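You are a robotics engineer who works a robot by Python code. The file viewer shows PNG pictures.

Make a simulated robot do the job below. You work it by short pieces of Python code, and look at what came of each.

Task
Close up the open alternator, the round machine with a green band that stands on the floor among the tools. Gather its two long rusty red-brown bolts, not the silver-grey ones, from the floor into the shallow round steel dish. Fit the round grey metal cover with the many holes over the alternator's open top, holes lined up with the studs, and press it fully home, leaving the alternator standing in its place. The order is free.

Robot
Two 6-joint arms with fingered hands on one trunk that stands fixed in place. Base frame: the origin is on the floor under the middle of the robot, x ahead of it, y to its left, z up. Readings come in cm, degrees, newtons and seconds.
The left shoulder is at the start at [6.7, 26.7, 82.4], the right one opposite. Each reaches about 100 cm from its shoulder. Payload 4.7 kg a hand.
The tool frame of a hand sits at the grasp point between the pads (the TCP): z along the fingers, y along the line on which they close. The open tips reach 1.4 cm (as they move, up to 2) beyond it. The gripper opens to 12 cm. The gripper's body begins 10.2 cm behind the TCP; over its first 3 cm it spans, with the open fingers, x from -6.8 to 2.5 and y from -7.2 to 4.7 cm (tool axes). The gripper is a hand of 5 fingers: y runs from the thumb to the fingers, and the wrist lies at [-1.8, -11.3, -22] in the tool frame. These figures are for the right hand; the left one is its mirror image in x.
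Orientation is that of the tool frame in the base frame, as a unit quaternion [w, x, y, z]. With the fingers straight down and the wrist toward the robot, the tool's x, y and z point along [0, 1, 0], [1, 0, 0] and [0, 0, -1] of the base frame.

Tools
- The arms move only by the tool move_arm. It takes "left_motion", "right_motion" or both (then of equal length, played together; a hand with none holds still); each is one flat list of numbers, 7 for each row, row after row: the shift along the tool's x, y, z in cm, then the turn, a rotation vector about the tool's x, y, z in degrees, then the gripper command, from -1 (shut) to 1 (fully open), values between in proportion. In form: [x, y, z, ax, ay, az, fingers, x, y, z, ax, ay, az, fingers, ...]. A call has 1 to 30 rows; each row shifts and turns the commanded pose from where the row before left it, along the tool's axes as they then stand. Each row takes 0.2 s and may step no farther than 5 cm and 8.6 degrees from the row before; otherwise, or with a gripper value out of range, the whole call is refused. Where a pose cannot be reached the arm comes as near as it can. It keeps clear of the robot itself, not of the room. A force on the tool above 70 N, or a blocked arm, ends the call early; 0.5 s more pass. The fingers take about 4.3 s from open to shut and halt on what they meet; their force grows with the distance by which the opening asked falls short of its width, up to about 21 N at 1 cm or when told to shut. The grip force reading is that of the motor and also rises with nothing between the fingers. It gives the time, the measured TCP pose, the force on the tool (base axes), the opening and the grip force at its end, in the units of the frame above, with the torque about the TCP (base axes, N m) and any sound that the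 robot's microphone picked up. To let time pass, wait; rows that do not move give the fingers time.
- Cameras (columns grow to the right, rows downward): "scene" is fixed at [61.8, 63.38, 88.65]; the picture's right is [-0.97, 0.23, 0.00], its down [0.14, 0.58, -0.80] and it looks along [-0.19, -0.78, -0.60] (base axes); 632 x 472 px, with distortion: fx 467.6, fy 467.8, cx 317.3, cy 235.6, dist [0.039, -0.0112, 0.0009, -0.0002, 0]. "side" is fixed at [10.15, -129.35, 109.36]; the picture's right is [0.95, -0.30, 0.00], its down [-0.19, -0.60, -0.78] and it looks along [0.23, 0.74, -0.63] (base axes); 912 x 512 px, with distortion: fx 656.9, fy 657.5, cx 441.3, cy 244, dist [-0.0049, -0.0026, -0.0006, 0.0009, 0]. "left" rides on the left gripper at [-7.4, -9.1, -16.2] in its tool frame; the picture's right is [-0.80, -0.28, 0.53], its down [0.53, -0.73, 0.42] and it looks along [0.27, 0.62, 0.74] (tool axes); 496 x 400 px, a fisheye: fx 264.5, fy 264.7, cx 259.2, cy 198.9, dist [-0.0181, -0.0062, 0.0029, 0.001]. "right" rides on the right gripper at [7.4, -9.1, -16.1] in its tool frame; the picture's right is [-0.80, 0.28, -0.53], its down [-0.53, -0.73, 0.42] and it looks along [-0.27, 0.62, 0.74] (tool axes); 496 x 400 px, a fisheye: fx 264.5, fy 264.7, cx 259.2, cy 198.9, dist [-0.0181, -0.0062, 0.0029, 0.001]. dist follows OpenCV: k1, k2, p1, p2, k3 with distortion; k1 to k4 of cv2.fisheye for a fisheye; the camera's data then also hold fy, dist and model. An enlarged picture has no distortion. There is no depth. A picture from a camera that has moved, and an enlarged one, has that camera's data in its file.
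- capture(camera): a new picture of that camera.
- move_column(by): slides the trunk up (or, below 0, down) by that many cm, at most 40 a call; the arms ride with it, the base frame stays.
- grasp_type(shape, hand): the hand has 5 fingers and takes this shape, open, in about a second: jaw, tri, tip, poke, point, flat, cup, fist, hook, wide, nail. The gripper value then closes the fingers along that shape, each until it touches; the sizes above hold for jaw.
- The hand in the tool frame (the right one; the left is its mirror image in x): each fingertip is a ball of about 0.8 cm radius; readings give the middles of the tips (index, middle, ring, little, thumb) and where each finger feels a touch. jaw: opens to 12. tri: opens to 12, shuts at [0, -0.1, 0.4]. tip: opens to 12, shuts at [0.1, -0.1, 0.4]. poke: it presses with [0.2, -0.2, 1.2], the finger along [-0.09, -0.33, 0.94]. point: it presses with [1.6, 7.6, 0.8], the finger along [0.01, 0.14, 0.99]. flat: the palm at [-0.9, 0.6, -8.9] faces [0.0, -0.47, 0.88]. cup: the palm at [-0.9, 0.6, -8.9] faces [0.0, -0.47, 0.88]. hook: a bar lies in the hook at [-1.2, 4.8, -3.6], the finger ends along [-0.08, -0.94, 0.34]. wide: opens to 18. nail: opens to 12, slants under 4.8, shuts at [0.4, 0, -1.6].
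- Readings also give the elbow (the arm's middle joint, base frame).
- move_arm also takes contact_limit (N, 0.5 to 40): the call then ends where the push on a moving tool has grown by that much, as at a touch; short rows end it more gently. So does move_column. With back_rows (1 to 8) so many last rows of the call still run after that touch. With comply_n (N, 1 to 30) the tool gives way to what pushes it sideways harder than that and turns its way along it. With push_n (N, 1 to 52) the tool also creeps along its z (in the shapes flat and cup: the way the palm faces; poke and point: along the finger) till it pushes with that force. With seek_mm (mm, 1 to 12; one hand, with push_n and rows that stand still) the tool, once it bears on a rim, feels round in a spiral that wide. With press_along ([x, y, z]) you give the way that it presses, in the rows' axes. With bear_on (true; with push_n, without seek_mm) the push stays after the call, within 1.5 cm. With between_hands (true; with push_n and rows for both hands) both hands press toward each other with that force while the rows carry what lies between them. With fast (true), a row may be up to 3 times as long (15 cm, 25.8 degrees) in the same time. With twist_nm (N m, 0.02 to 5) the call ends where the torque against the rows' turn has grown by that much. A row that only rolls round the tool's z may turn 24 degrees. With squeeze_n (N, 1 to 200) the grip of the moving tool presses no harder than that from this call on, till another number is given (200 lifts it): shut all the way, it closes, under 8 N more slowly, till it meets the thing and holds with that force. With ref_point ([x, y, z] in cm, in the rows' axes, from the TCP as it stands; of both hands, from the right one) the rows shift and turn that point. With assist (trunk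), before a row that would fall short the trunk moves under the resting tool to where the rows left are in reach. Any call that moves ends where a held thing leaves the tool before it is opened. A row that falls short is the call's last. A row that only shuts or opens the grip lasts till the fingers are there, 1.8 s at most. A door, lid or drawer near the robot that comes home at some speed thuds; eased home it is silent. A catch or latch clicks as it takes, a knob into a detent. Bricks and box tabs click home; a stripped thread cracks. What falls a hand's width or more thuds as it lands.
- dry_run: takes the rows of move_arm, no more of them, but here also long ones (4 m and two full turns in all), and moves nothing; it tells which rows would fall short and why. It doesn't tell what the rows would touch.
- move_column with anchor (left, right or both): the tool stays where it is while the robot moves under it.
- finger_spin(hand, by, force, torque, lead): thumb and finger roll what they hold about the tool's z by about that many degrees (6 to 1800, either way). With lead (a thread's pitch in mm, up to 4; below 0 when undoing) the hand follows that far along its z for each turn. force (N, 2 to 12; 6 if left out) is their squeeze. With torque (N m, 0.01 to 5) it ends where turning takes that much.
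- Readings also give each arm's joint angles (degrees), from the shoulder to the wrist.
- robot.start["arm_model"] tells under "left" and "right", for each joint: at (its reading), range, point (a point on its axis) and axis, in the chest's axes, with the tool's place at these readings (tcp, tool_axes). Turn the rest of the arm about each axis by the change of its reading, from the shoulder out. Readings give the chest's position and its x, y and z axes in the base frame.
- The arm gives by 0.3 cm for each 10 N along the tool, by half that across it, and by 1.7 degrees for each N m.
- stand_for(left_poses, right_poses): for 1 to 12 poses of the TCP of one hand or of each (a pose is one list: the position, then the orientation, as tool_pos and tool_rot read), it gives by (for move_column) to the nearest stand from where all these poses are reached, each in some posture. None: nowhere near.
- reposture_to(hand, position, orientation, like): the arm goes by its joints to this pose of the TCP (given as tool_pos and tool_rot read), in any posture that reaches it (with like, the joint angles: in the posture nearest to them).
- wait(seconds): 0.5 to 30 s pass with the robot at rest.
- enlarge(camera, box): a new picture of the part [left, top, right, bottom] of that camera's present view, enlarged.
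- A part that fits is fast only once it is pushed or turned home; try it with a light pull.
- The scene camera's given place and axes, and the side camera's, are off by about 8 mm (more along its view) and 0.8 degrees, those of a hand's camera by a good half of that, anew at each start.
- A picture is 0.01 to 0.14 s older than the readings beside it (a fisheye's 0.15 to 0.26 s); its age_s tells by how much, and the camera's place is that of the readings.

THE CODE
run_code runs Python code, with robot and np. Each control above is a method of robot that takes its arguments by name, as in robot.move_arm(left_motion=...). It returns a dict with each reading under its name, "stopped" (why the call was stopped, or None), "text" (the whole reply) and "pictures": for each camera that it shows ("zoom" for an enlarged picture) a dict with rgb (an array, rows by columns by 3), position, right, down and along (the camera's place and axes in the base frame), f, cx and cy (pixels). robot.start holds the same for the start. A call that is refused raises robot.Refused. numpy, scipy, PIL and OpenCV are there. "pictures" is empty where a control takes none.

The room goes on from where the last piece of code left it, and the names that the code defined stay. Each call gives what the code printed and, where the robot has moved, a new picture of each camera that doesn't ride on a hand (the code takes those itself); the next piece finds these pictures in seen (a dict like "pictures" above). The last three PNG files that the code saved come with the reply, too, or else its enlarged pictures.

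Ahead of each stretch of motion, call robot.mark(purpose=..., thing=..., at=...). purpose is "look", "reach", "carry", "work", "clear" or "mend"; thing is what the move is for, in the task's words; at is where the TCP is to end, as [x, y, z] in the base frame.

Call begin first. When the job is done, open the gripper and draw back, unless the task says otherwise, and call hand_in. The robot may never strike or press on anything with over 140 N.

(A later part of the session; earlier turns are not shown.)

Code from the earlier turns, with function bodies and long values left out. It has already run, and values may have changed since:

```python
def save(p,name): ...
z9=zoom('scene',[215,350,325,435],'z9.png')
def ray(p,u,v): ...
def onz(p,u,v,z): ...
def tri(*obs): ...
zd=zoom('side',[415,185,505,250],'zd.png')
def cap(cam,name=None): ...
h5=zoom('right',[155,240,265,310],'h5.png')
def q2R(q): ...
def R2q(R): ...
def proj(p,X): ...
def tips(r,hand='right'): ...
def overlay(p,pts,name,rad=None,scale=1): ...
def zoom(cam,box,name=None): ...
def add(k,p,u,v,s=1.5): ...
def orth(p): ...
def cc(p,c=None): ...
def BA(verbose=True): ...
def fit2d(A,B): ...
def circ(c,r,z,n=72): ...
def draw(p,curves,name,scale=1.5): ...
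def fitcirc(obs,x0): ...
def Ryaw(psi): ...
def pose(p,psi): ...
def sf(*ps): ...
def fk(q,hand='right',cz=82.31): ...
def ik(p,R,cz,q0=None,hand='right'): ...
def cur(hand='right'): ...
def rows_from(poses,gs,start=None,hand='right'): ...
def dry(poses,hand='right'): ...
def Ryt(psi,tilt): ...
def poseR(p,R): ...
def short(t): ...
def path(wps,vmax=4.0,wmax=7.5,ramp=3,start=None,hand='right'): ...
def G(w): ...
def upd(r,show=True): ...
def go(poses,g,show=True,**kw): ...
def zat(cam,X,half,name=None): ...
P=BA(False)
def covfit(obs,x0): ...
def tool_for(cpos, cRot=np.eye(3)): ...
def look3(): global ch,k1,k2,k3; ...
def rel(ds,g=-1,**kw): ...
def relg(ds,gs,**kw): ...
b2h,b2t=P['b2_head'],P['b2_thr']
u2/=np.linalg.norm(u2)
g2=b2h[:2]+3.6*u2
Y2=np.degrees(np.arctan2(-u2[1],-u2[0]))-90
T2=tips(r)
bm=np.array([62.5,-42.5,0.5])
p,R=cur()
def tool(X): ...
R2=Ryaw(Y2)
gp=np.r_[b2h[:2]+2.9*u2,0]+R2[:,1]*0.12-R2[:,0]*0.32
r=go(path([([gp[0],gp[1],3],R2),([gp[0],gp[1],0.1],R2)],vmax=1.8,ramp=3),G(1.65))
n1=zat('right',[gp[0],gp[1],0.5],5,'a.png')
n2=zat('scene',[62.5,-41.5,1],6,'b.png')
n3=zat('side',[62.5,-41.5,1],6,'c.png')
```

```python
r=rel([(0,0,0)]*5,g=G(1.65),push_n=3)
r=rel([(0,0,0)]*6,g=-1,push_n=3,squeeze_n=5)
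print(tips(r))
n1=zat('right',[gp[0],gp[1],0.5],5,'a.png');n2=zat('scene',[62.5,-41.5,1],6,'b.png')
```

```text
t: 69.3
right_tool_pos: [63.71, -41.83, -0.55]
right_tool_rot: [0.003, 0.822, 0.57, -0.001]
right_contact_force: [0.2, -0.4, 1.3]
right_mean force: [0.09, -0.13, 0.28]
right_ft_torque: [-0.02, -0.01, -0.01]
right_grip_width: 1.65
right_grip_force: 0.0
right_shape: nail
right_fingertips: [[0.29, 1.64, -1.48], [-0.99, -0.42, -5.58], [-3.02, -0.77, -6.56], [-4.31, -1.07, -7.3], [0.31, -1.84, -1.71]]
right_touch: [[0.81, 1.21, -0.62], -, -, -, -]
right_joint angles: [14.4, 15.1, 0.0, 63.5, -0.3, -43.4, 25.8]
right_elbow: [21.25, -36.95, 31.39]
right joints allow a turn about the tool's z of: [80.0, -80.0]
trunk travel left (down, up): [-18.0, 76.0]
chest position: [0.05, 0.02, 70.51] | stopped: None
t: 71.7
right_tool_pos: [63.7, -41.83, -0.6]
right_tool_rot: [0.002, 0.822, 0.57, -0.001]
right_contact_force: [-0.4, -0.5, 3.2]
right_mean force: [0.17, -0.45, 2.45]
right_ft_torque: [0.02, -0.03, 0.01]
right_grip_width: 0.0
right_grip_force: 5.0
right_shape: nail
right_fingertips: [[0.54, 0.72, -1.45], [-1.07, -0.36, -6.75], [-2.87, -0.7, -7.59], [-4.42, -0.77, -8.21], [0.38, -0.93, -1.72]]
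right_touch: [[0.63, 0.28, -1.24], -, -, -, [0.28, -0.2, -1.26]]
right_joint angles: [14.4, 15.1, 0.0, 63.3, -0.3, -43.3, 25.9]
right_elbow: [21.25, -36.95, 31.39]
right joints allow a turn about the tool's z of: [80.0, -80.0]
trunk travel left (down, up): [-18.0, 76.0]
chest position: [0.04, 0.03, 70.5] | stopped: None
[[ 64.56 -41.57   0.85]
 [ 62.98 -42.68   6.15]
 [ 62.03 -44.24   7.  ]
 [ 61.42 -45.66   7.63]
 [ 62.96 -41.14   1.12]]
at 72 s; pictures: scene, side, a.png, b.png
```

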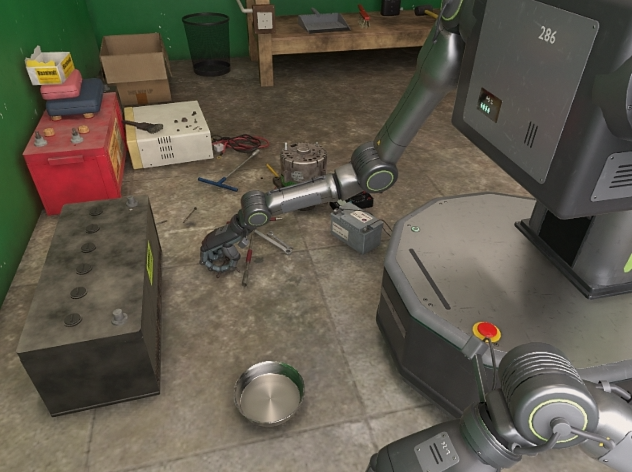

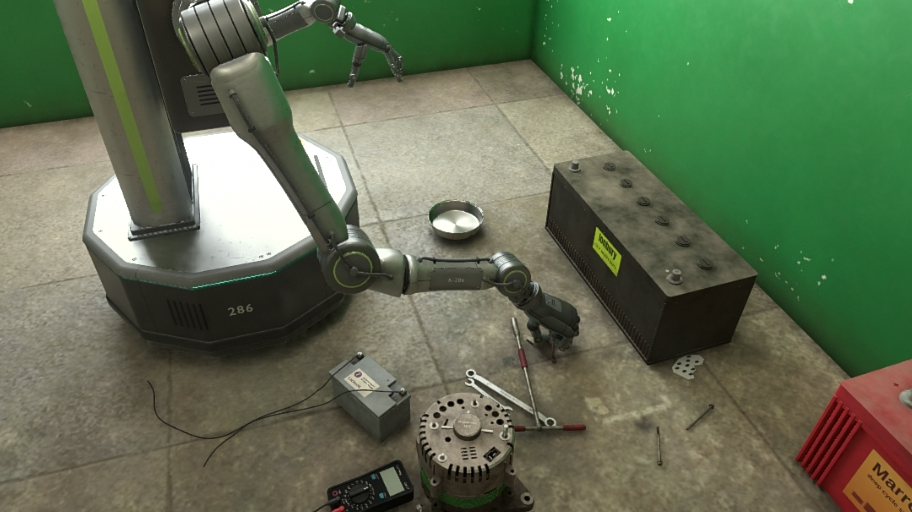

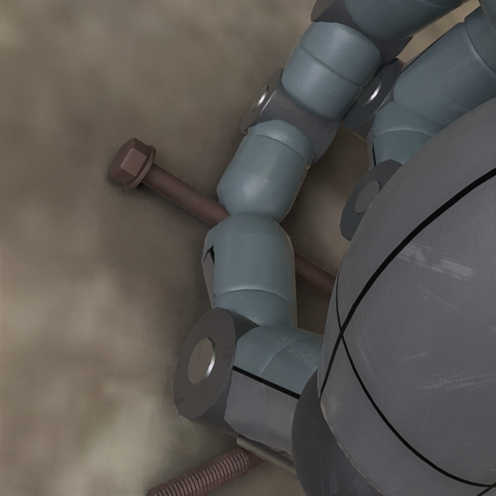

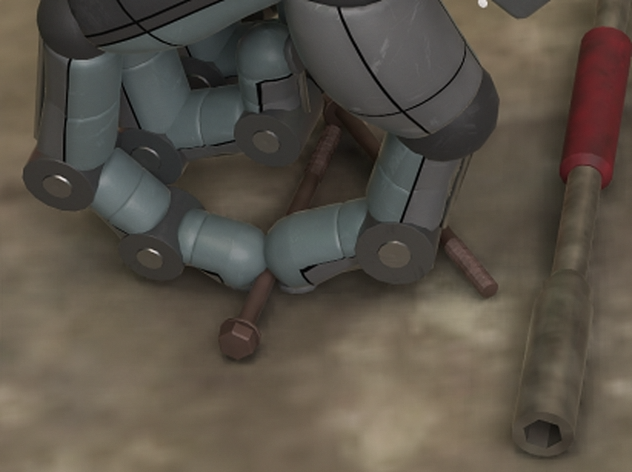

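```python
robot.mark(purpose='carry',thing='long rusty red-brown bolt',at=[56.2,5.5,1.5])
r=rel([(0,0,0.5)]+[(0,0,0.8)]*4)
p=cur()[0]
n1=zat('right',p+[0,0,1],5,'a.png');n2=zat('scene',[62.5,-41.5,2.5],6,'b.png');n3=zat('side',[62.5,-41.5,2.5],6,'c.png')
```

```text
t: 73.1
right_tool_pos: [63.73, -41.77, 2.79]
right_tool_rot: [0.003, 0.822, 0.57, -0.001]
right_contact_force: [-0.6, -0.7, -0.5]
right_ft_torque: [0.01, -0.01, 0.01]
right_grip_width: 0.0
right_grip_force: 4.9
right_shape: nail
right_fingertips: [[0.54, 0.72, -1.45], [-1.07, -0.36, -6.75], [-2.85, -0.62, -7.61], [-4.42, -0.77, -8.21], [0.38, -0.93, -1.72]]
right_touch: [[0.34, 0.16, -1.0], -, -, -, [0.46, -0.16, -1.04]]
right_joint angles: [13.1, 15.8, 0.0, 71.4, 0.6, -50.0, 25.5]
right_elbow: [20.13, -37.79, 30.97]
right joints allow a turn about the tool's z of: [100.0, -90.0]
trunk travel left (down, up): [-18.0, 76.0]
chest position: [0.06, 0.02, 70.5] | stopped: None
at 73 s; pictures: scene, side, a.png, b.png, c.png
```

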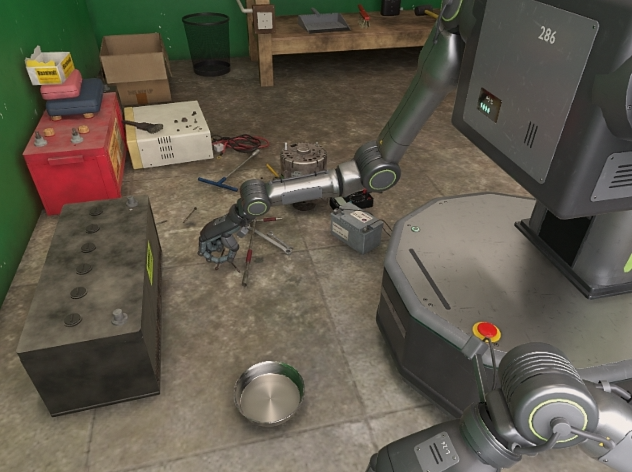

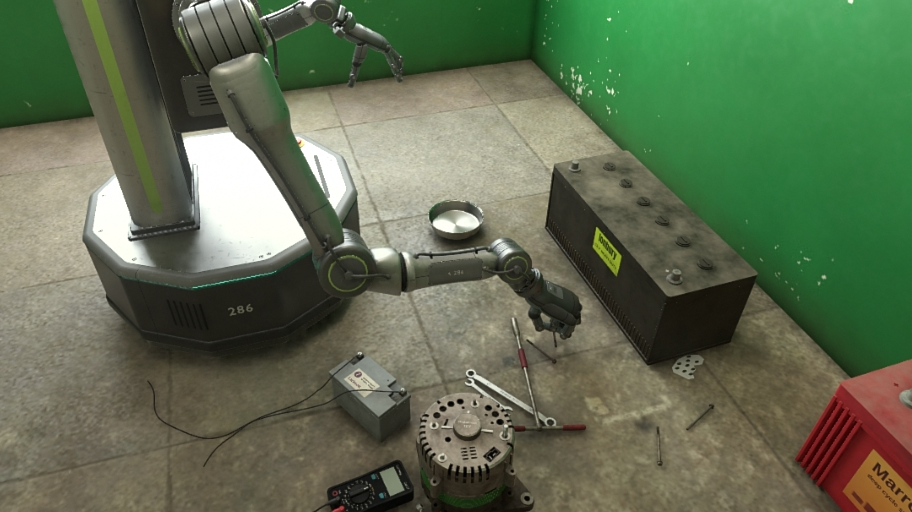

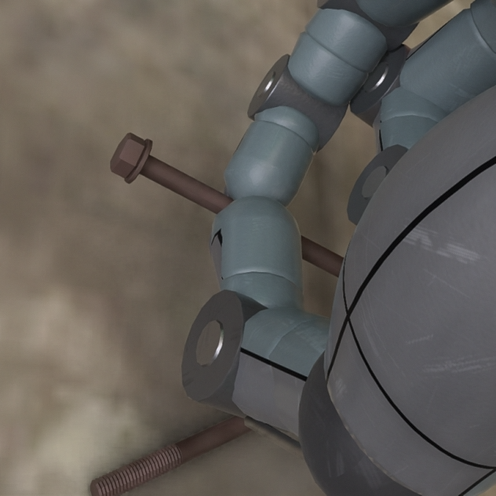

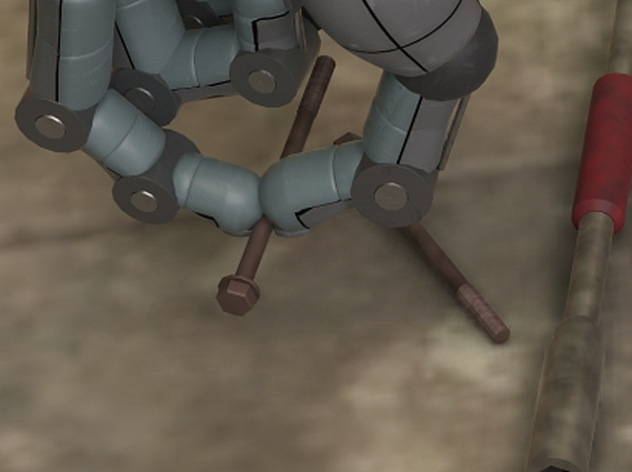

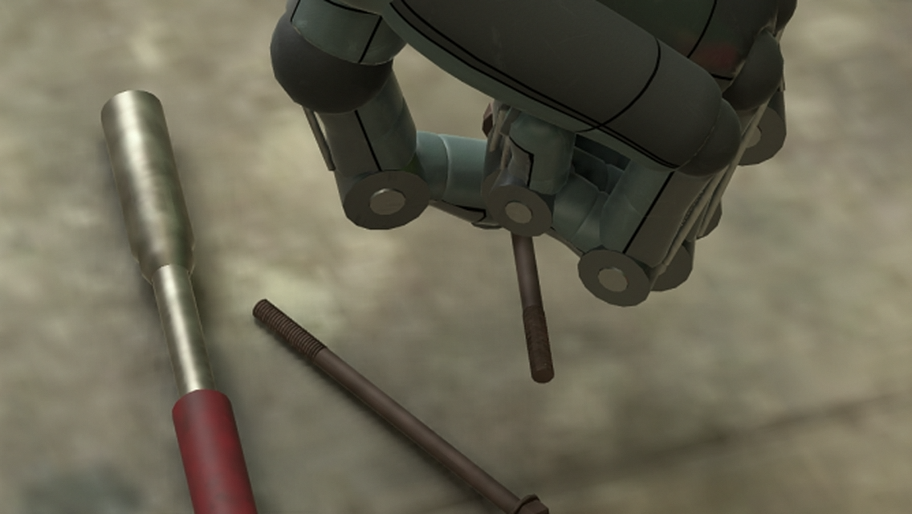

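```python
DC=np.array([56.28,3.98,0]);RD=Ryt(103,10);yh=Ryaw(103)[:,1]
def dishtcp(off,z):
    t=DC+yh*off-RD@[-0.6,0,-1.05];t[2]=z;return t
d1=dishtcp(1.2,1.3);print(d1)
ps=path([([63,-36,8.5],Ryt(5,1)),([60,-19,10],Ryt(72,7)),([d1[0]+.3,d1[1]-3,8],Ryt(101,10)),([d1[0],d1[1],5.0],RD)],vmax=3.2,wmax=7,ramp=3)
t=dry(ps+[(d1,RD)]);print(len(ps),t[:200])
if t.startswith('every'):
    r=go(ps,-1)
    n1=zat('right',DC+[0,0,3],9,'a.png');n2=zat('scene',DC+[0,0,4],10,'b.png');n3=zat('left',DC+[0,0,4],10,'c.png')
```

```text
[55.38  5.19  1.3 ]
24 every row is in reach
right fingertips at the last pose, as now bent (base frame): [[55.0, 5.5, 3.1], [56.9, 4.0, 8.2], [58.8, 4.0, 8.9], [60.3, 4.1, 9.5], [55.5, 4.0, 3.0]]
t: 78.6
right_tool_pos: [55.5, 5.09, 5.34]
right_tool_rot: [-0.014, -0.112, 0.99, 0.086]
right_contact_force: [-0.1, -0.2, 0.2]
right_ft_torque: [0.04, 0.02, 0.04]
right_grip_width: 0.0
right_grip_force: 5.1
right_shape: nail
right_fingertips: [[0.48, 0.55, -1.53], [-1.07, -0.36, -6.75], [-2.86, -0.44, -7.55], [-4.42, -0.77, -8.21], [0.43, -0.94, -1.67]]
right_touch: [[0.19, -0.02, -0.91], -, -, -, [0.29, -0.35, -0.99]]
right_joint angles: [31.3, -9.5, 0.0, 47.4, 41.9, -80.4, -97.8]
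right_elbow: [30.65, -17.37, 35.79]
right joints allow a turn about the tool's z of: [0.0, -20.0]
trunk travel left (down, up): [-18.0, 76.0]
chest position: [0.15, 0.25, 70.3] | stopped: None
at 79 s; pictures: scene, side, a.png, b.png, c.png
```

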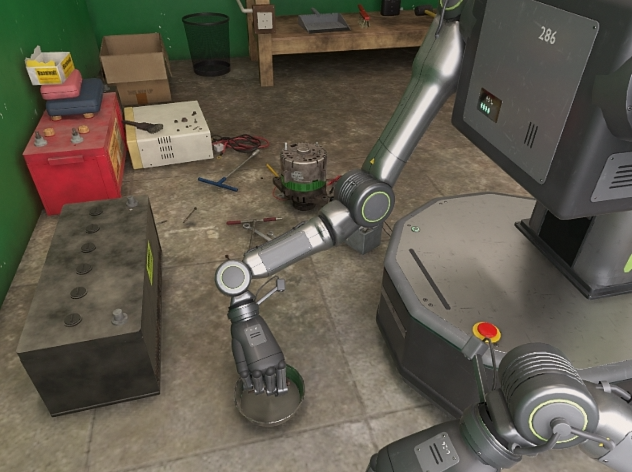

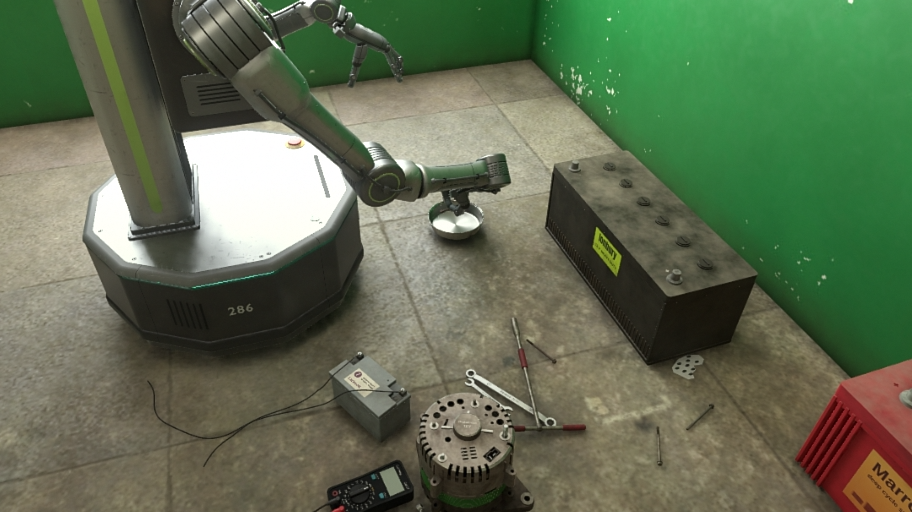

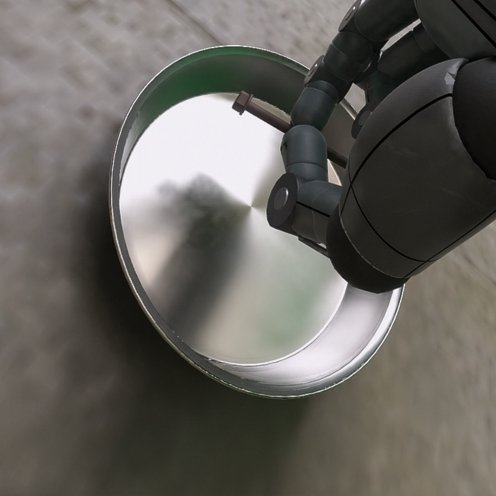

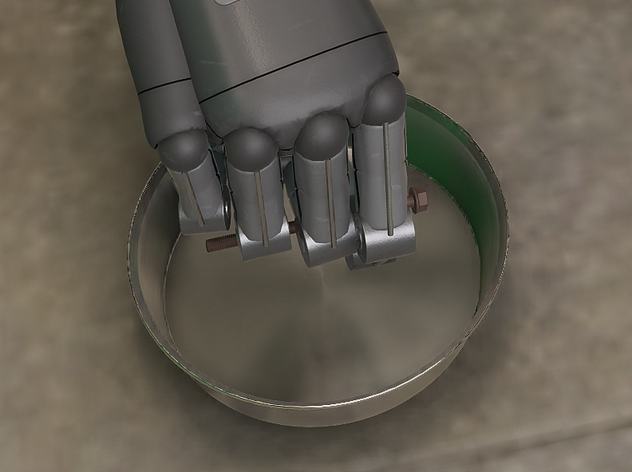

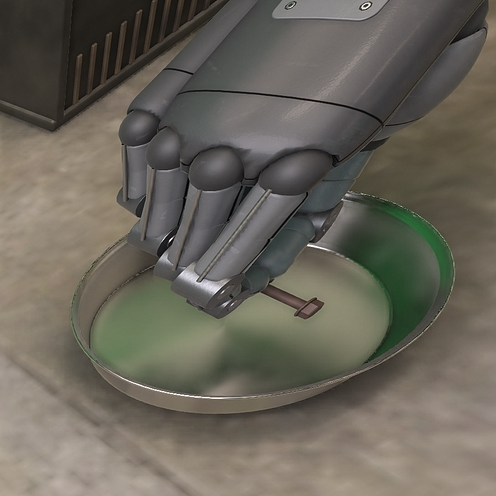

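```python
print(tri((cc(n1),250,206),(cc(z9),317,269),(cc(zd),421,312)))
r=go(path([(d1,RD)],vmax=0.9,ramp=2),-1,contact_limit=2.5)
if cur()[0][2]<2.2:
    robot.mark(purpose='clear',thing='long rusty red-brown bolt',at=[float(d1[0]),float(d1[1]),6.0])
    r=rel([(0,0,0)],g=G(1.65))
n1=zat('right',DC+[0,0,3],9,'a.png');n2=zat('scene',DC+[0,0,4],10,'b.png');n3=zat('left',DC+[0,0,4],10,'c.png')
```

```text
(array([56.29,  3.89,  1.33]), array([0.11, 0.05, 0.05]))
t: 80.8
right_tool_pos: [55.55, 5.32, 1.22]
right_tool_rot: [-0.01, -0.114, 0.99, 0.089]
right_contact_force: [0.1, -0.1, 1.0]
right_ft_torque: [0.04, 0.02, 0.02]
right_grip_width: 0.0
right_grip_force: 4.6
right_shape: nail
right_fingertips: [[0.46, 0.72, -1.47], [-1.07, -0.36, -6.75], [-2.86, -0.44, -7.55], [-4.42, -0.77, -8.21], [0.43, -0.94, -1.67]]
right_touch: [[0.26, 0.01, -0.86], -, -, -, [0.22, -0.3, -0.94]]
right_joint angles: [35.7, -8.7, 0.0, 32.0, 46.2, -71.4, -106.0]
right_elbow: [33.59, -17.19, 37.36]
right joints allow a turn about the tool's z of: [10.0, -10.0]
trunk travel left (down, up): [-18.0, 76.0]
chest position: [0.16, 0.25, 70.3] | stopped: None
t: 82.7
right_tool_pos: [55.54, 5.31, 1.19]
right_tool_rot: [-0.01, -0.113, 0.99, 0.088]
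right_contact_force: [0.1, -0.4, -0.4]
right_mean force: [-0.14, 0.02, 0.22]
right_ft_torque: [-0.02, -0.01, 0.0]
right_grip_width: 1.66
right_grip_force: 0.1
right_shape: nail
right_fingertips: [[0.33, 1.76, -1.42], [-1.06, -0.34, -5.6], [-3.07, -0.78, -6.63], [-4.3, -0.7, -7.51], [0.33, -1.81, -1.61]]
right_joint angles: [35.7, -8.7, 0.0, 32.0, 46.1, -71.4, -106.1]
right_elbow: [33.59, -17.19, 37.36]
right joints allow a turn about the tool's z of: [10.0, -10.0]
trunk travel left (down, up): [-18.0, 76.0]
chest position: [0.16, 0.25, 70.3] | stopped: None
at 83 s; pictures: scene, side, a.png, b.png, c.png
```

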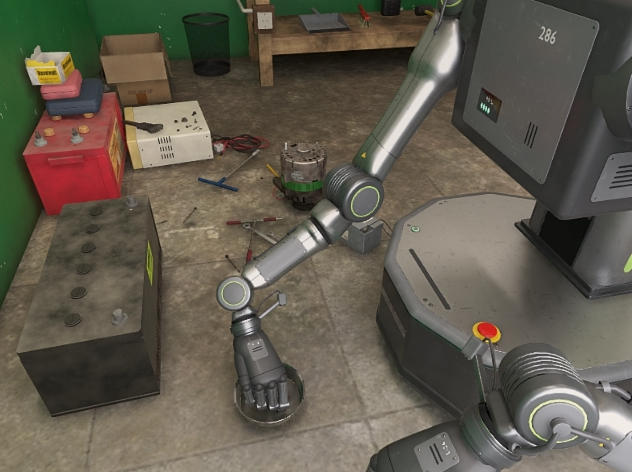

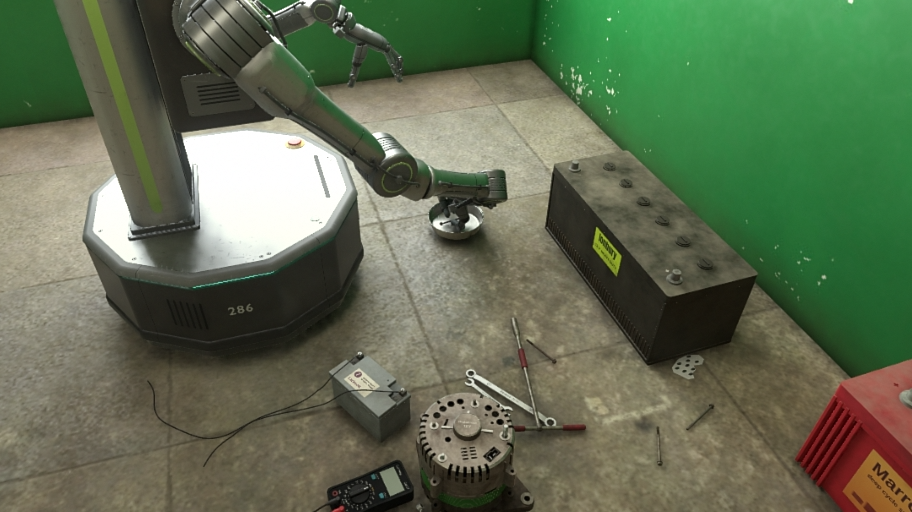

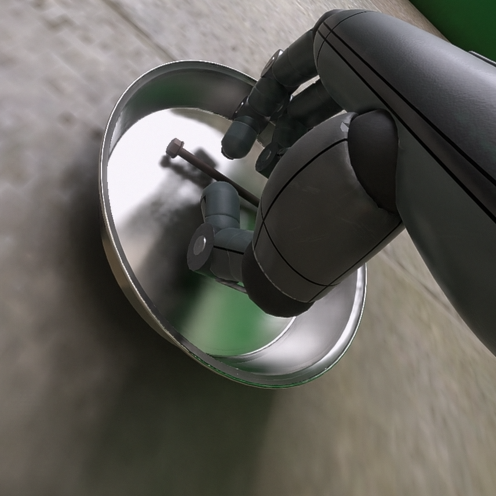

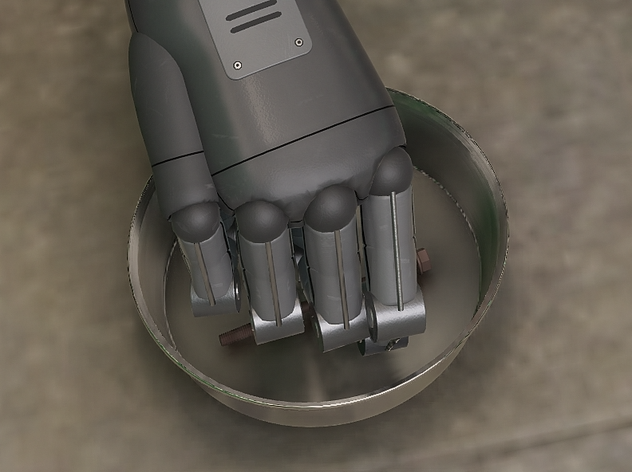

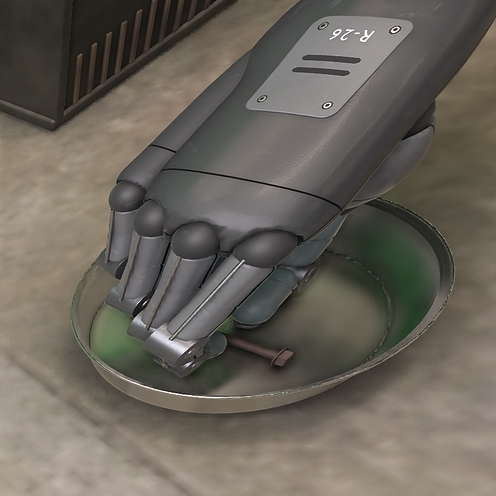

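```python
n3=zoom('side',[490,305,590,375],'a.png')
```

```text
at 83 s; pictures: a.png
```

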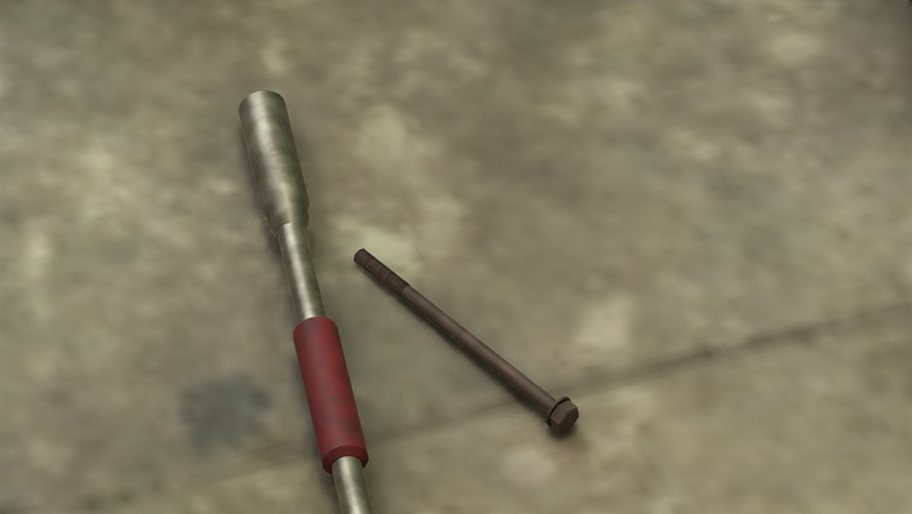

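```python
b1h,b1t=P['b1_head'],P['b1_tip'];u1=(b1t-b1h)[:2];u1/=np.linalg.norm(u1)
Y1=np.degrees(np.arctan2(u1[1],u1[0]))-90+3;R1=Ryaw(Y1)
gp=np.r_[b1h[:2]+2.7*u1,0]+R1[:,1]*0.15-R1[:,0]*0.42
print(gp,Y1)
robot.mark(purpose='reach',thing='long rusty red-brown bolt',at=[float(gp[0]),float(gp[1]),-0.5])
p=cur()[0]
ps=path([([p[0],p[1]-.3,5.5],RD),([p[0]+.5,p[1]-4,8.5],Ryt(100,10)),([59,-20,9.5],Ryt(72,6)),([gp[0],gp[1]+3,6.5],Ryaw(Y1+4)),([gp[0],gp[1],2.0],R1)],vmax=3.5,wmax=7,ramp=3)
t=dry(ps+[(gp-[0,0,0.9],R1)]);print(len(ps),t[:200])
if t.startswith('every'):
    r=go(ps,G(1.65))
    print(tips(r))
    n1=zat('right',[gp[0]-1.5,gp[1],1],6,'a.png');n2=zat('scene',[gp[0]-1,gp[1],2],6,'b.png');n3=zat('side',[gp[0]-1,gp[1],2],6,'c.png')
```

```text
[ 60.95 -45.31   0.  ] 24.649781323648313
19 every row is in reach
right fingertips at the last pose, as now bent (base frame): [[62.2, -44.3, 0.5], [60.9, -46.5, 4.6], [61.3, -48.4, 5.6], [61.9, -49.6, 6.5], [59.1, -45.8, 0.6]]
t: 87.7
right_tool_pos: [60.6, -45.07, 2.01]
right_tool_rot: [0.001, 0.54, 0.841, 0.002]
right_contact_force: [0.0, 0.2, -0.7]
right_ft_torque: [0.0, -0.02, 0.01]
right_grip_width: 1.67
right_grip_force: 0.0
right_shape: nail
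right_fingertips: [[0.33, 1.76, -1.42], [-1.06, -0.34, -5.6], [-2.92, -0.79, -6.57], [-4.37, -1.04, -7.39], [0.18, -1.79, -1.59]]
right_joint angles: [13.4, 26.7, 0.0, 61.3, 54.1, -48.0, -46.6]
right_elbow: [20.68, -45.39, 34.23]
right joints allow a turn about the tool's z of: [150.0, -50.0]
trunk travel left (down, up): [-18.0, 76.0]
chest position: [0.22, 0.02, 70.34] | stopped: None
[[ 62.06 -44.04   3.44]
 [ 60.71 -46.19   7.61]
 [ 61.07 -48.07   8.58]
 [ 61.44 -49.49   9.39]
 [ 58.89 -45.65   3.59]]
at 88 s; pictures: scene, side, a.png, b.png, c.png
```

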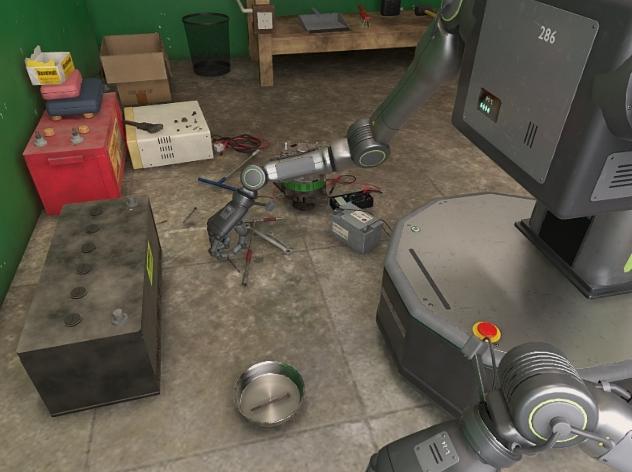

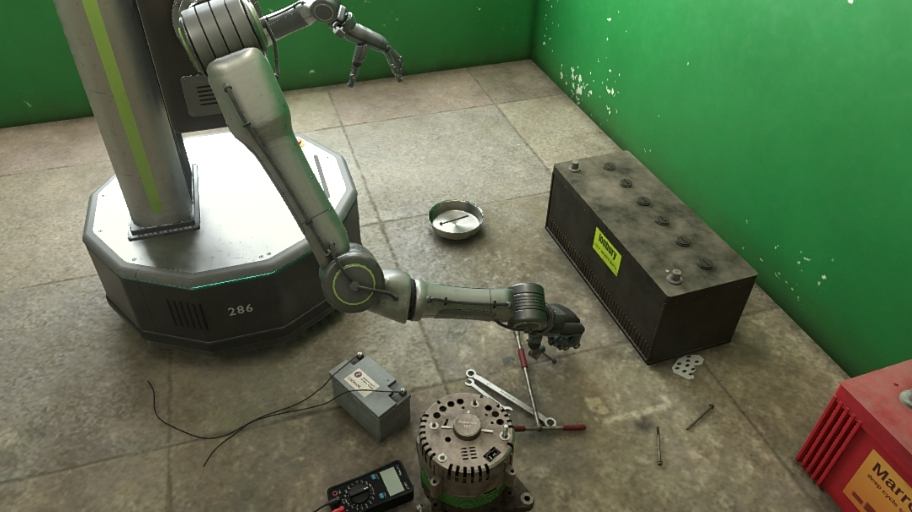

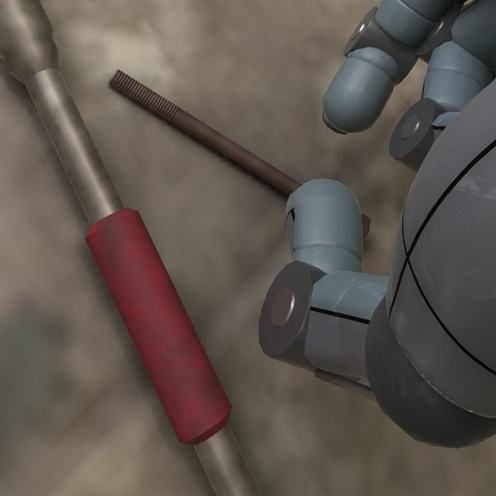

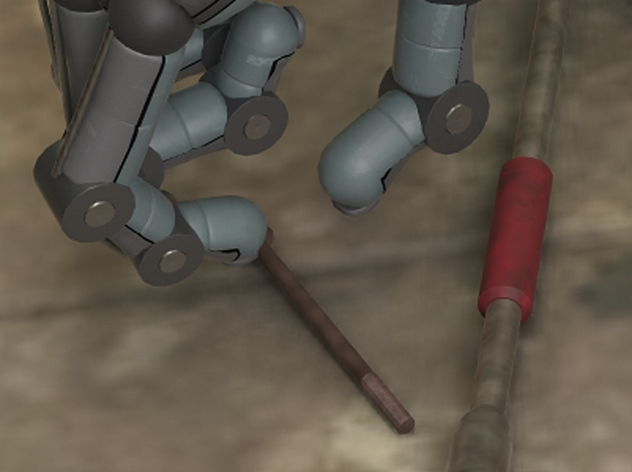

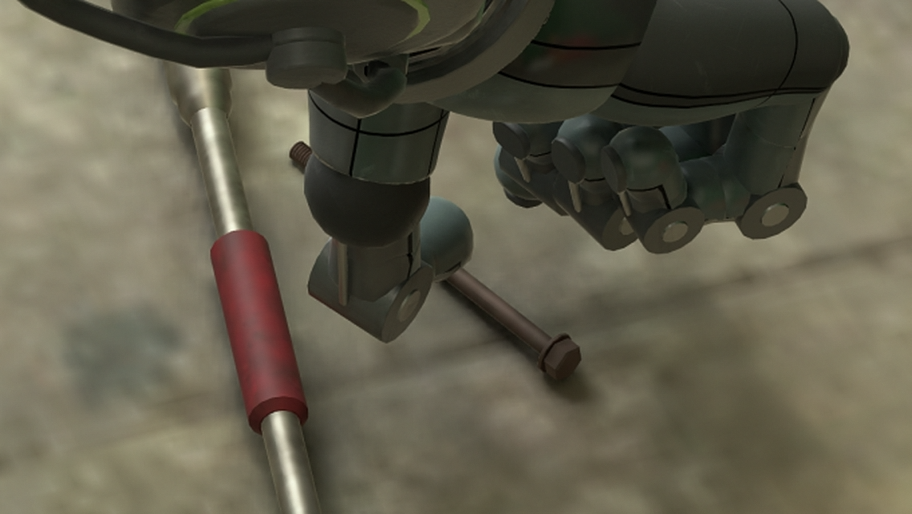

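```python
print([R1.T@(onz(cc(n1),u,v,z)-gp) for u,v,z in [(176,117,.36),(290,188,.5)]])
r=go([(np.array([gp[0],gp[1],z]),R1) for z in (1.3,0.5,0.0,-0.2)],G(1.65),contact_limit=4)
if not r['stopped']:
    r=rel([(0,0,0)]*5,g=G(1.65),push_n=3)
    if cur()[0][2]<-0.35:
        r=rel([(0,0,0)]*6,g=-1,push_n=3,squeeze_n=5)
n1=zat('right',[gp[0]-1.5,gp[1],1],6,'a.png');n2=zat('scene',[gp[0]-1,gp[1],2],6,'b.png');n3=zat('side',[gp[0]-1,gp[1],2],6,'c.png')
```

```text
[array([ 3.92,  0.22, -0.36]), array([-0.07,  0.01, -0.5 ])]
t: 89.1
right_tool_pos: [61.13, -45.54, -0.31]
right_tool_rot: [0.0, 0.54, 0.842, 0.0]
right_contact_force: [0.8, -0.2, -0.6]
right_ft_torque: [-0.01, 0.01, -0.02]
right_grip_width: 1.67
right_grip_force: 0.3
right_shape: nail
right_fingertips: [[0.33, 1.76, -1.42], [-1.06, -0.34, -5.6], [-2.92, -0.79, -6.57], [-4.37, -1.04, -7.39], [0.18, -1.79, -1.59]]
right_joint angles: [15.6, 25.9, 0.0, 54.2, 56.7, -45.3, -51.9]
right_elbow: [22.17, -44.52, 34.38]
right joints allow a turn about the tool's z of: [140.0, -30.0]
trunk travel left (down, up): [-18.0, 76.0]
chest position: [0.22, 0.02, 70.34] | stopped: None
t: 90.5
right_tool_pos: [61.25, -45.68, -0.76]
right_tool_rot: [0.002, 0.54, 0.842, 0.0]
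right_contact_force: [1.0, -0.6, 3.1]
right_mean force: [-0.12, 0.05, 0.95]
right_ft_torque: [0.05, -0.04, 0.01]
right_grip_width: 1.76
right_grip_force: 0.1
right_shape: nail
right_fingertips: [[0.33, 1.76, -1.42], [-1.06, -0.34, -5.6], [-2.92, -0.79, -6.57], [-4.37, -1.04, -7.39], [0.18, -1.79, -1.59]]
right_touch: [[0.81, 1.08, -0.66], -, -, -, [-0.06, -1.55, -0.67]]
right_joint angles: [16.1, 25.7, 0.0, 52.7, 57.4, -44.5, -53.2]
right_elbow: [22.52, -44.56, 34.63]
right joints allow a turn about the tool's z of: [140.0, -30.0]
trunk travel left (down, up): [-18.0, 76.0]
chest position: [0.2, 0.03, 70.35] | stopped: None
t: 93.0
right_tool_pos: [61.22, -45.69, -0.74]
right_tool_rot: [0.001, 0.54, 0.842, 0.0]
right_contact_force: [0.1, -0.4, 3.2]
right_mean force: [0.53, -0.02, 2.99]
right_ft_torque: [0.0, 0.02, -0.02]
right_grip_width: 0.03
right_grip_force: 5.0
right_shape: nail
right_fingertips: [[0.31, 0.81, -1.54], [-1.14, -0.33, -6.81], [-2.93, -0.76, -7.46], [-4.3, -0.77, -8.18], [0.33, -0.91, -1.69]]
right_touch: [[0.45, 0.21, -1.26], -, -, -, [0.21, -0.21, -1.31]]
right_joint angles: [16.0, 25.7, 0.0, 52.8, 57.3, -44.6, -53.1]
right_elbow: [22.52, -44.56, 34.63]
right joints allow a turn about the tool's z of: [140.0, -30.0]
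trunk travel left (down, up): [-18.0, 76.0]
chest position: [0.2, 0.03, 70.34] | stopped: None
at 93 s; pictures: scene, side, a.png, b.png, c.png
```

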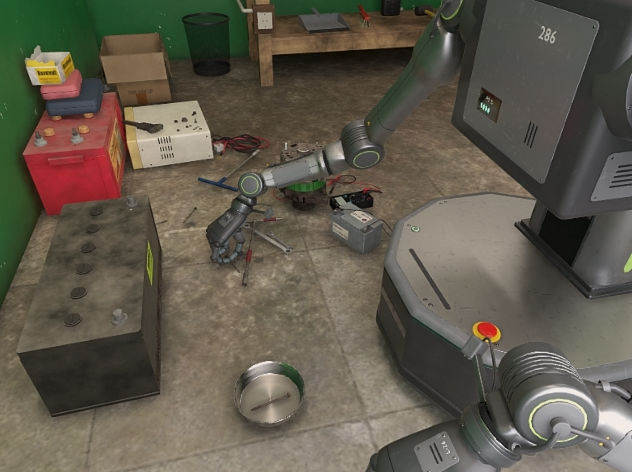

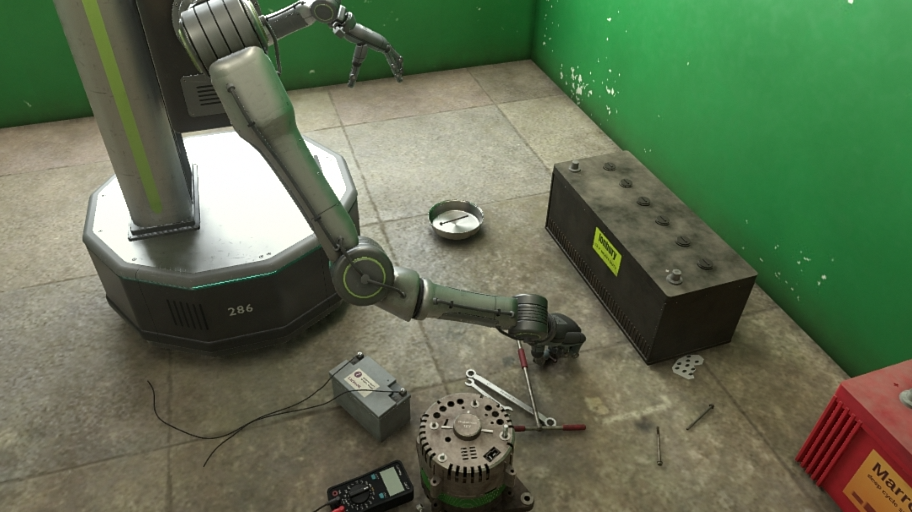

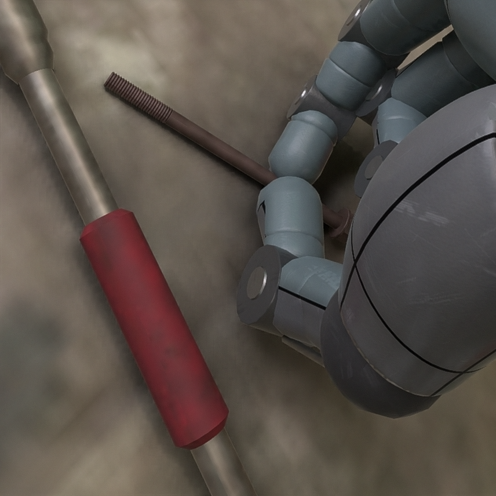

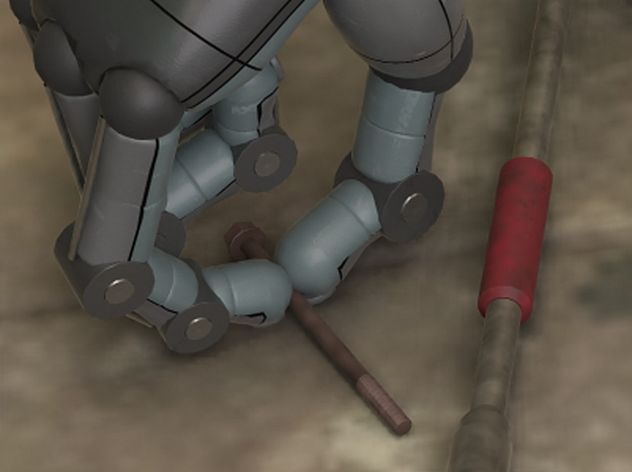

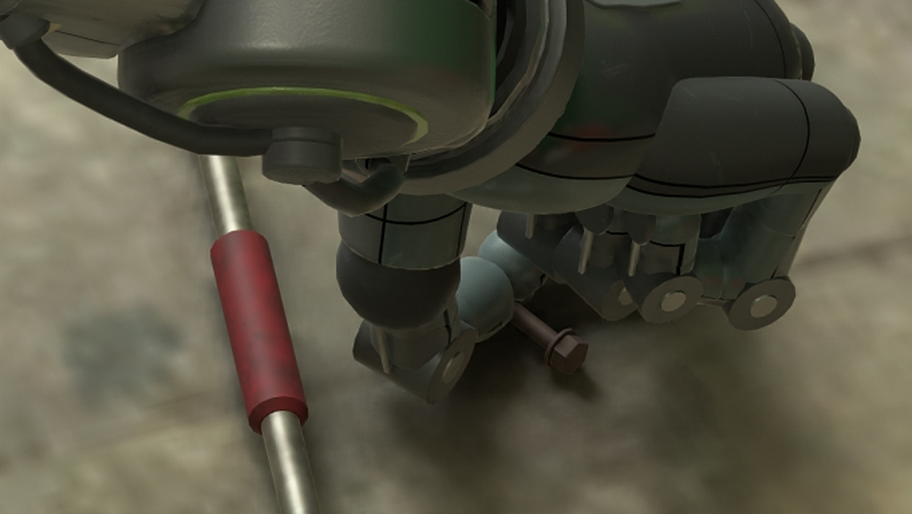

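```python
robot.mark(purpose='carry',thing='long rusty red-brown bolt',at=[58.2,3.2,1.7])
r=rel([(0,0,0.5)]+[(0,0,0.8)]*4)
p=cur()[0]
n1=zat('right',p+R1[:,0]*2+[0,0,1],6,'a.png');n2=zat('scene',[gp[0]-1,gp[1],3],6,'b.png');n4=zat('scene',DC+[0,0,2],9,'c.png')
```

```text
t: 94.5
right_tool_pos: [61.08, -45.5, 2.91]
right_tool_rot: [0.001, 0.54, 0.842, 0.0]
right_contact_force: [0.6, 0.7, -0.4]
right_ft_torque: [0.02, 0.0, -0.01]
right_grip_width: 0.03
right_grip_force: 4.9
right_shape: nail
right_fingertips: [[0.31, 0.81, -1.54], [-1.14, -0.33, -6.81], [-3.04, -0.64, -7.62], [-4.43, -0.71, -8.31], [0.4, -0.8, -1.71]]
right_touch: [[0.21, 0.18, -1.02], -, -, -, [0.26, -0.23, -1.03]]
right_joint angles: [13.9, 27.3, 0.0, 62.1, 53.4, -49.1, -45.4]
right_elbow: [20.56, -45.68, 34.63]
right joints allow a turn about the tool's z of: [150.0, -50.0]
trunk travel left (down, up): [-18.0, 76.0]
chest position: [0.22, 0.02, 70.34] | stopped: None
at 95 s; pictures: scene, side, a.png, b.png, c.png
```

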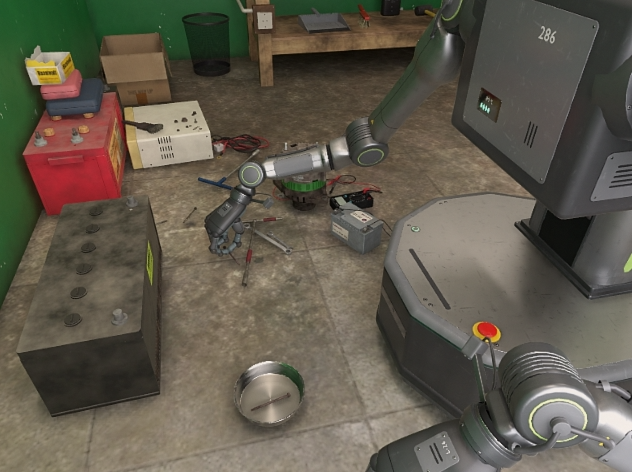

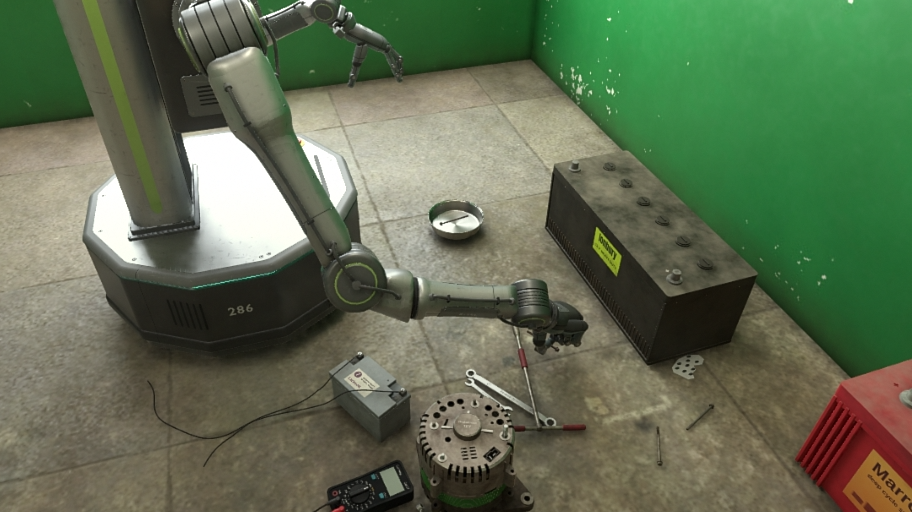

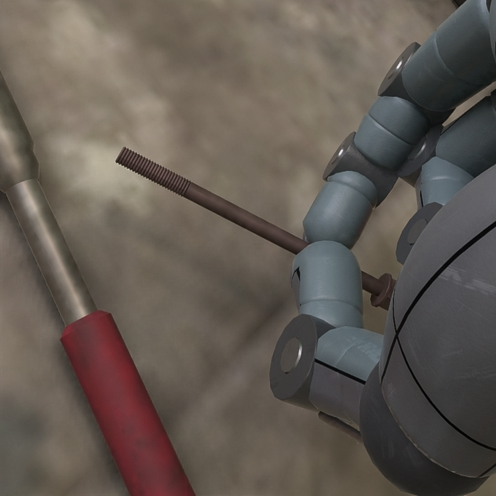

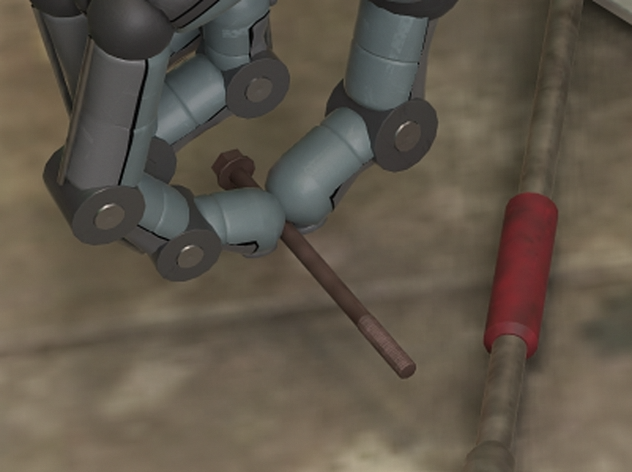

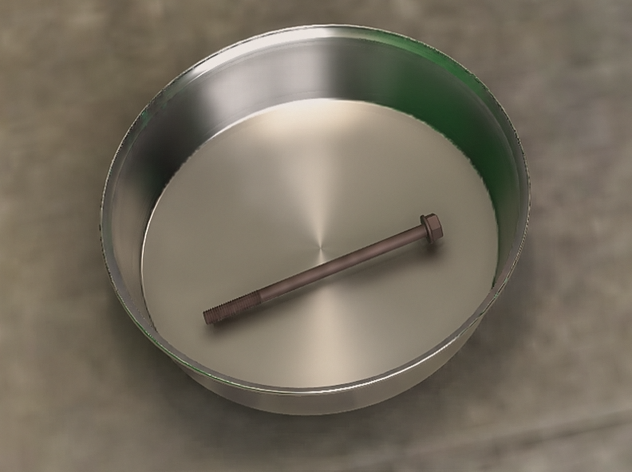

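```python
p,R=cur()
bt=R.T@(tri((cc(n1),120,155),(cc(n2),406,369))[0]-p);bh=R.T@(tri((cc(n1),387,292),(cc(n2),232,168))[0]-p)
print('in tool',bt,bh)
print('first bolt',Ryaw(103).T@(onz(cc(n4),433,228,1.9)-DC),Ryaw(103).T@(onz(cc(n4),206,317,1.6)-DC))
bc=(bt+bh)/2
RD=Ryt(100,9);yh=Ryaw(100)[:,1]
d2=DC+yh*(-0.8)-RD@(bc-[0.2,0,0]);d2[2]=1.45;print(d2)
ps=path([([61,-38,8.5],Ryt(38,1)),([60,-19,10],Ryt(76,6)),([d2[0]+.3,d2[1]-3,8],Ryt(99,9)),([d2[0],d2[1],5.0],RD)],vmax=3.2,wmax=7,ramp=3)
t=dry(ps+[(d2,RD)]);print(len(ps),t[:250])
if t.startswith('every'):
    robot.mark(purpose='carry',thing='long rusty red-brown bolt',at=[float(x) for x in d2])
    r=go(ps,-1)
    n1=zat('right',DC+[0,0,3],9,'a.png');n2=zat('scene',DC+[0,0,4],10,'b.png');n3=zat('left',DC+[0,0,4],10,'c.png')
```

```text
in tool [ 6.25  0.01 -0.28] [-2.04  0.04 -1.32]
first bolt [ 3.85  1.31 -1.9 ] [-4.56  0.96 -1.6 ]
[58.28  3.62  1.45]
19 every row is in reach
right fingertips at the last pose, as now bent (base frame): [[57.8, 4.0, 3.1], [59.6, 2.4, 8.1], [61.6, 2.3, 8.9], [63.0, 2.4, 9.5], [58.2, 2.5, 3.0]]
t: 98.9
right_tool_pos: [58.35, 3.51, 4.96]
right_tool_rot: [-0.01, -0.087, 0.993, 0.077]
right_contact_force: [0.3, 0.2, -0.3]
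right_ft_torque: [-0.03, -0.03, 0.03]
right_grip_width: 0.03
right_grip_force: 5.5
right_shape: nail
right_fingertips: [[0.5, 0.65, -1.45], [-1.14, -0.33, -6.81], [-3.04, -0.64, -7.62], [-4.43, -0.71, -8.31], [0.28, -0.88, -1.66]]
right_touch: [[0.35, 0.13, -0.89], -, -, -, [0.3, -0.22, -1.02]]
right_joint angles: [34.9, -7.4, 0.0, 41.5, 44.1, -76.4, -97.8]
right_elbow: [33.46, -18.66, 37.02]
right joints allow a turn about the tool's z of: [20.0, -20.0]
trunk travel left (down, up): [-18.0, 76.0]
chest position: [0.18, 0.04, 70.35] | stopped: None
at 99 s; pictures: scene, side, a.png, b.png, c.png
```

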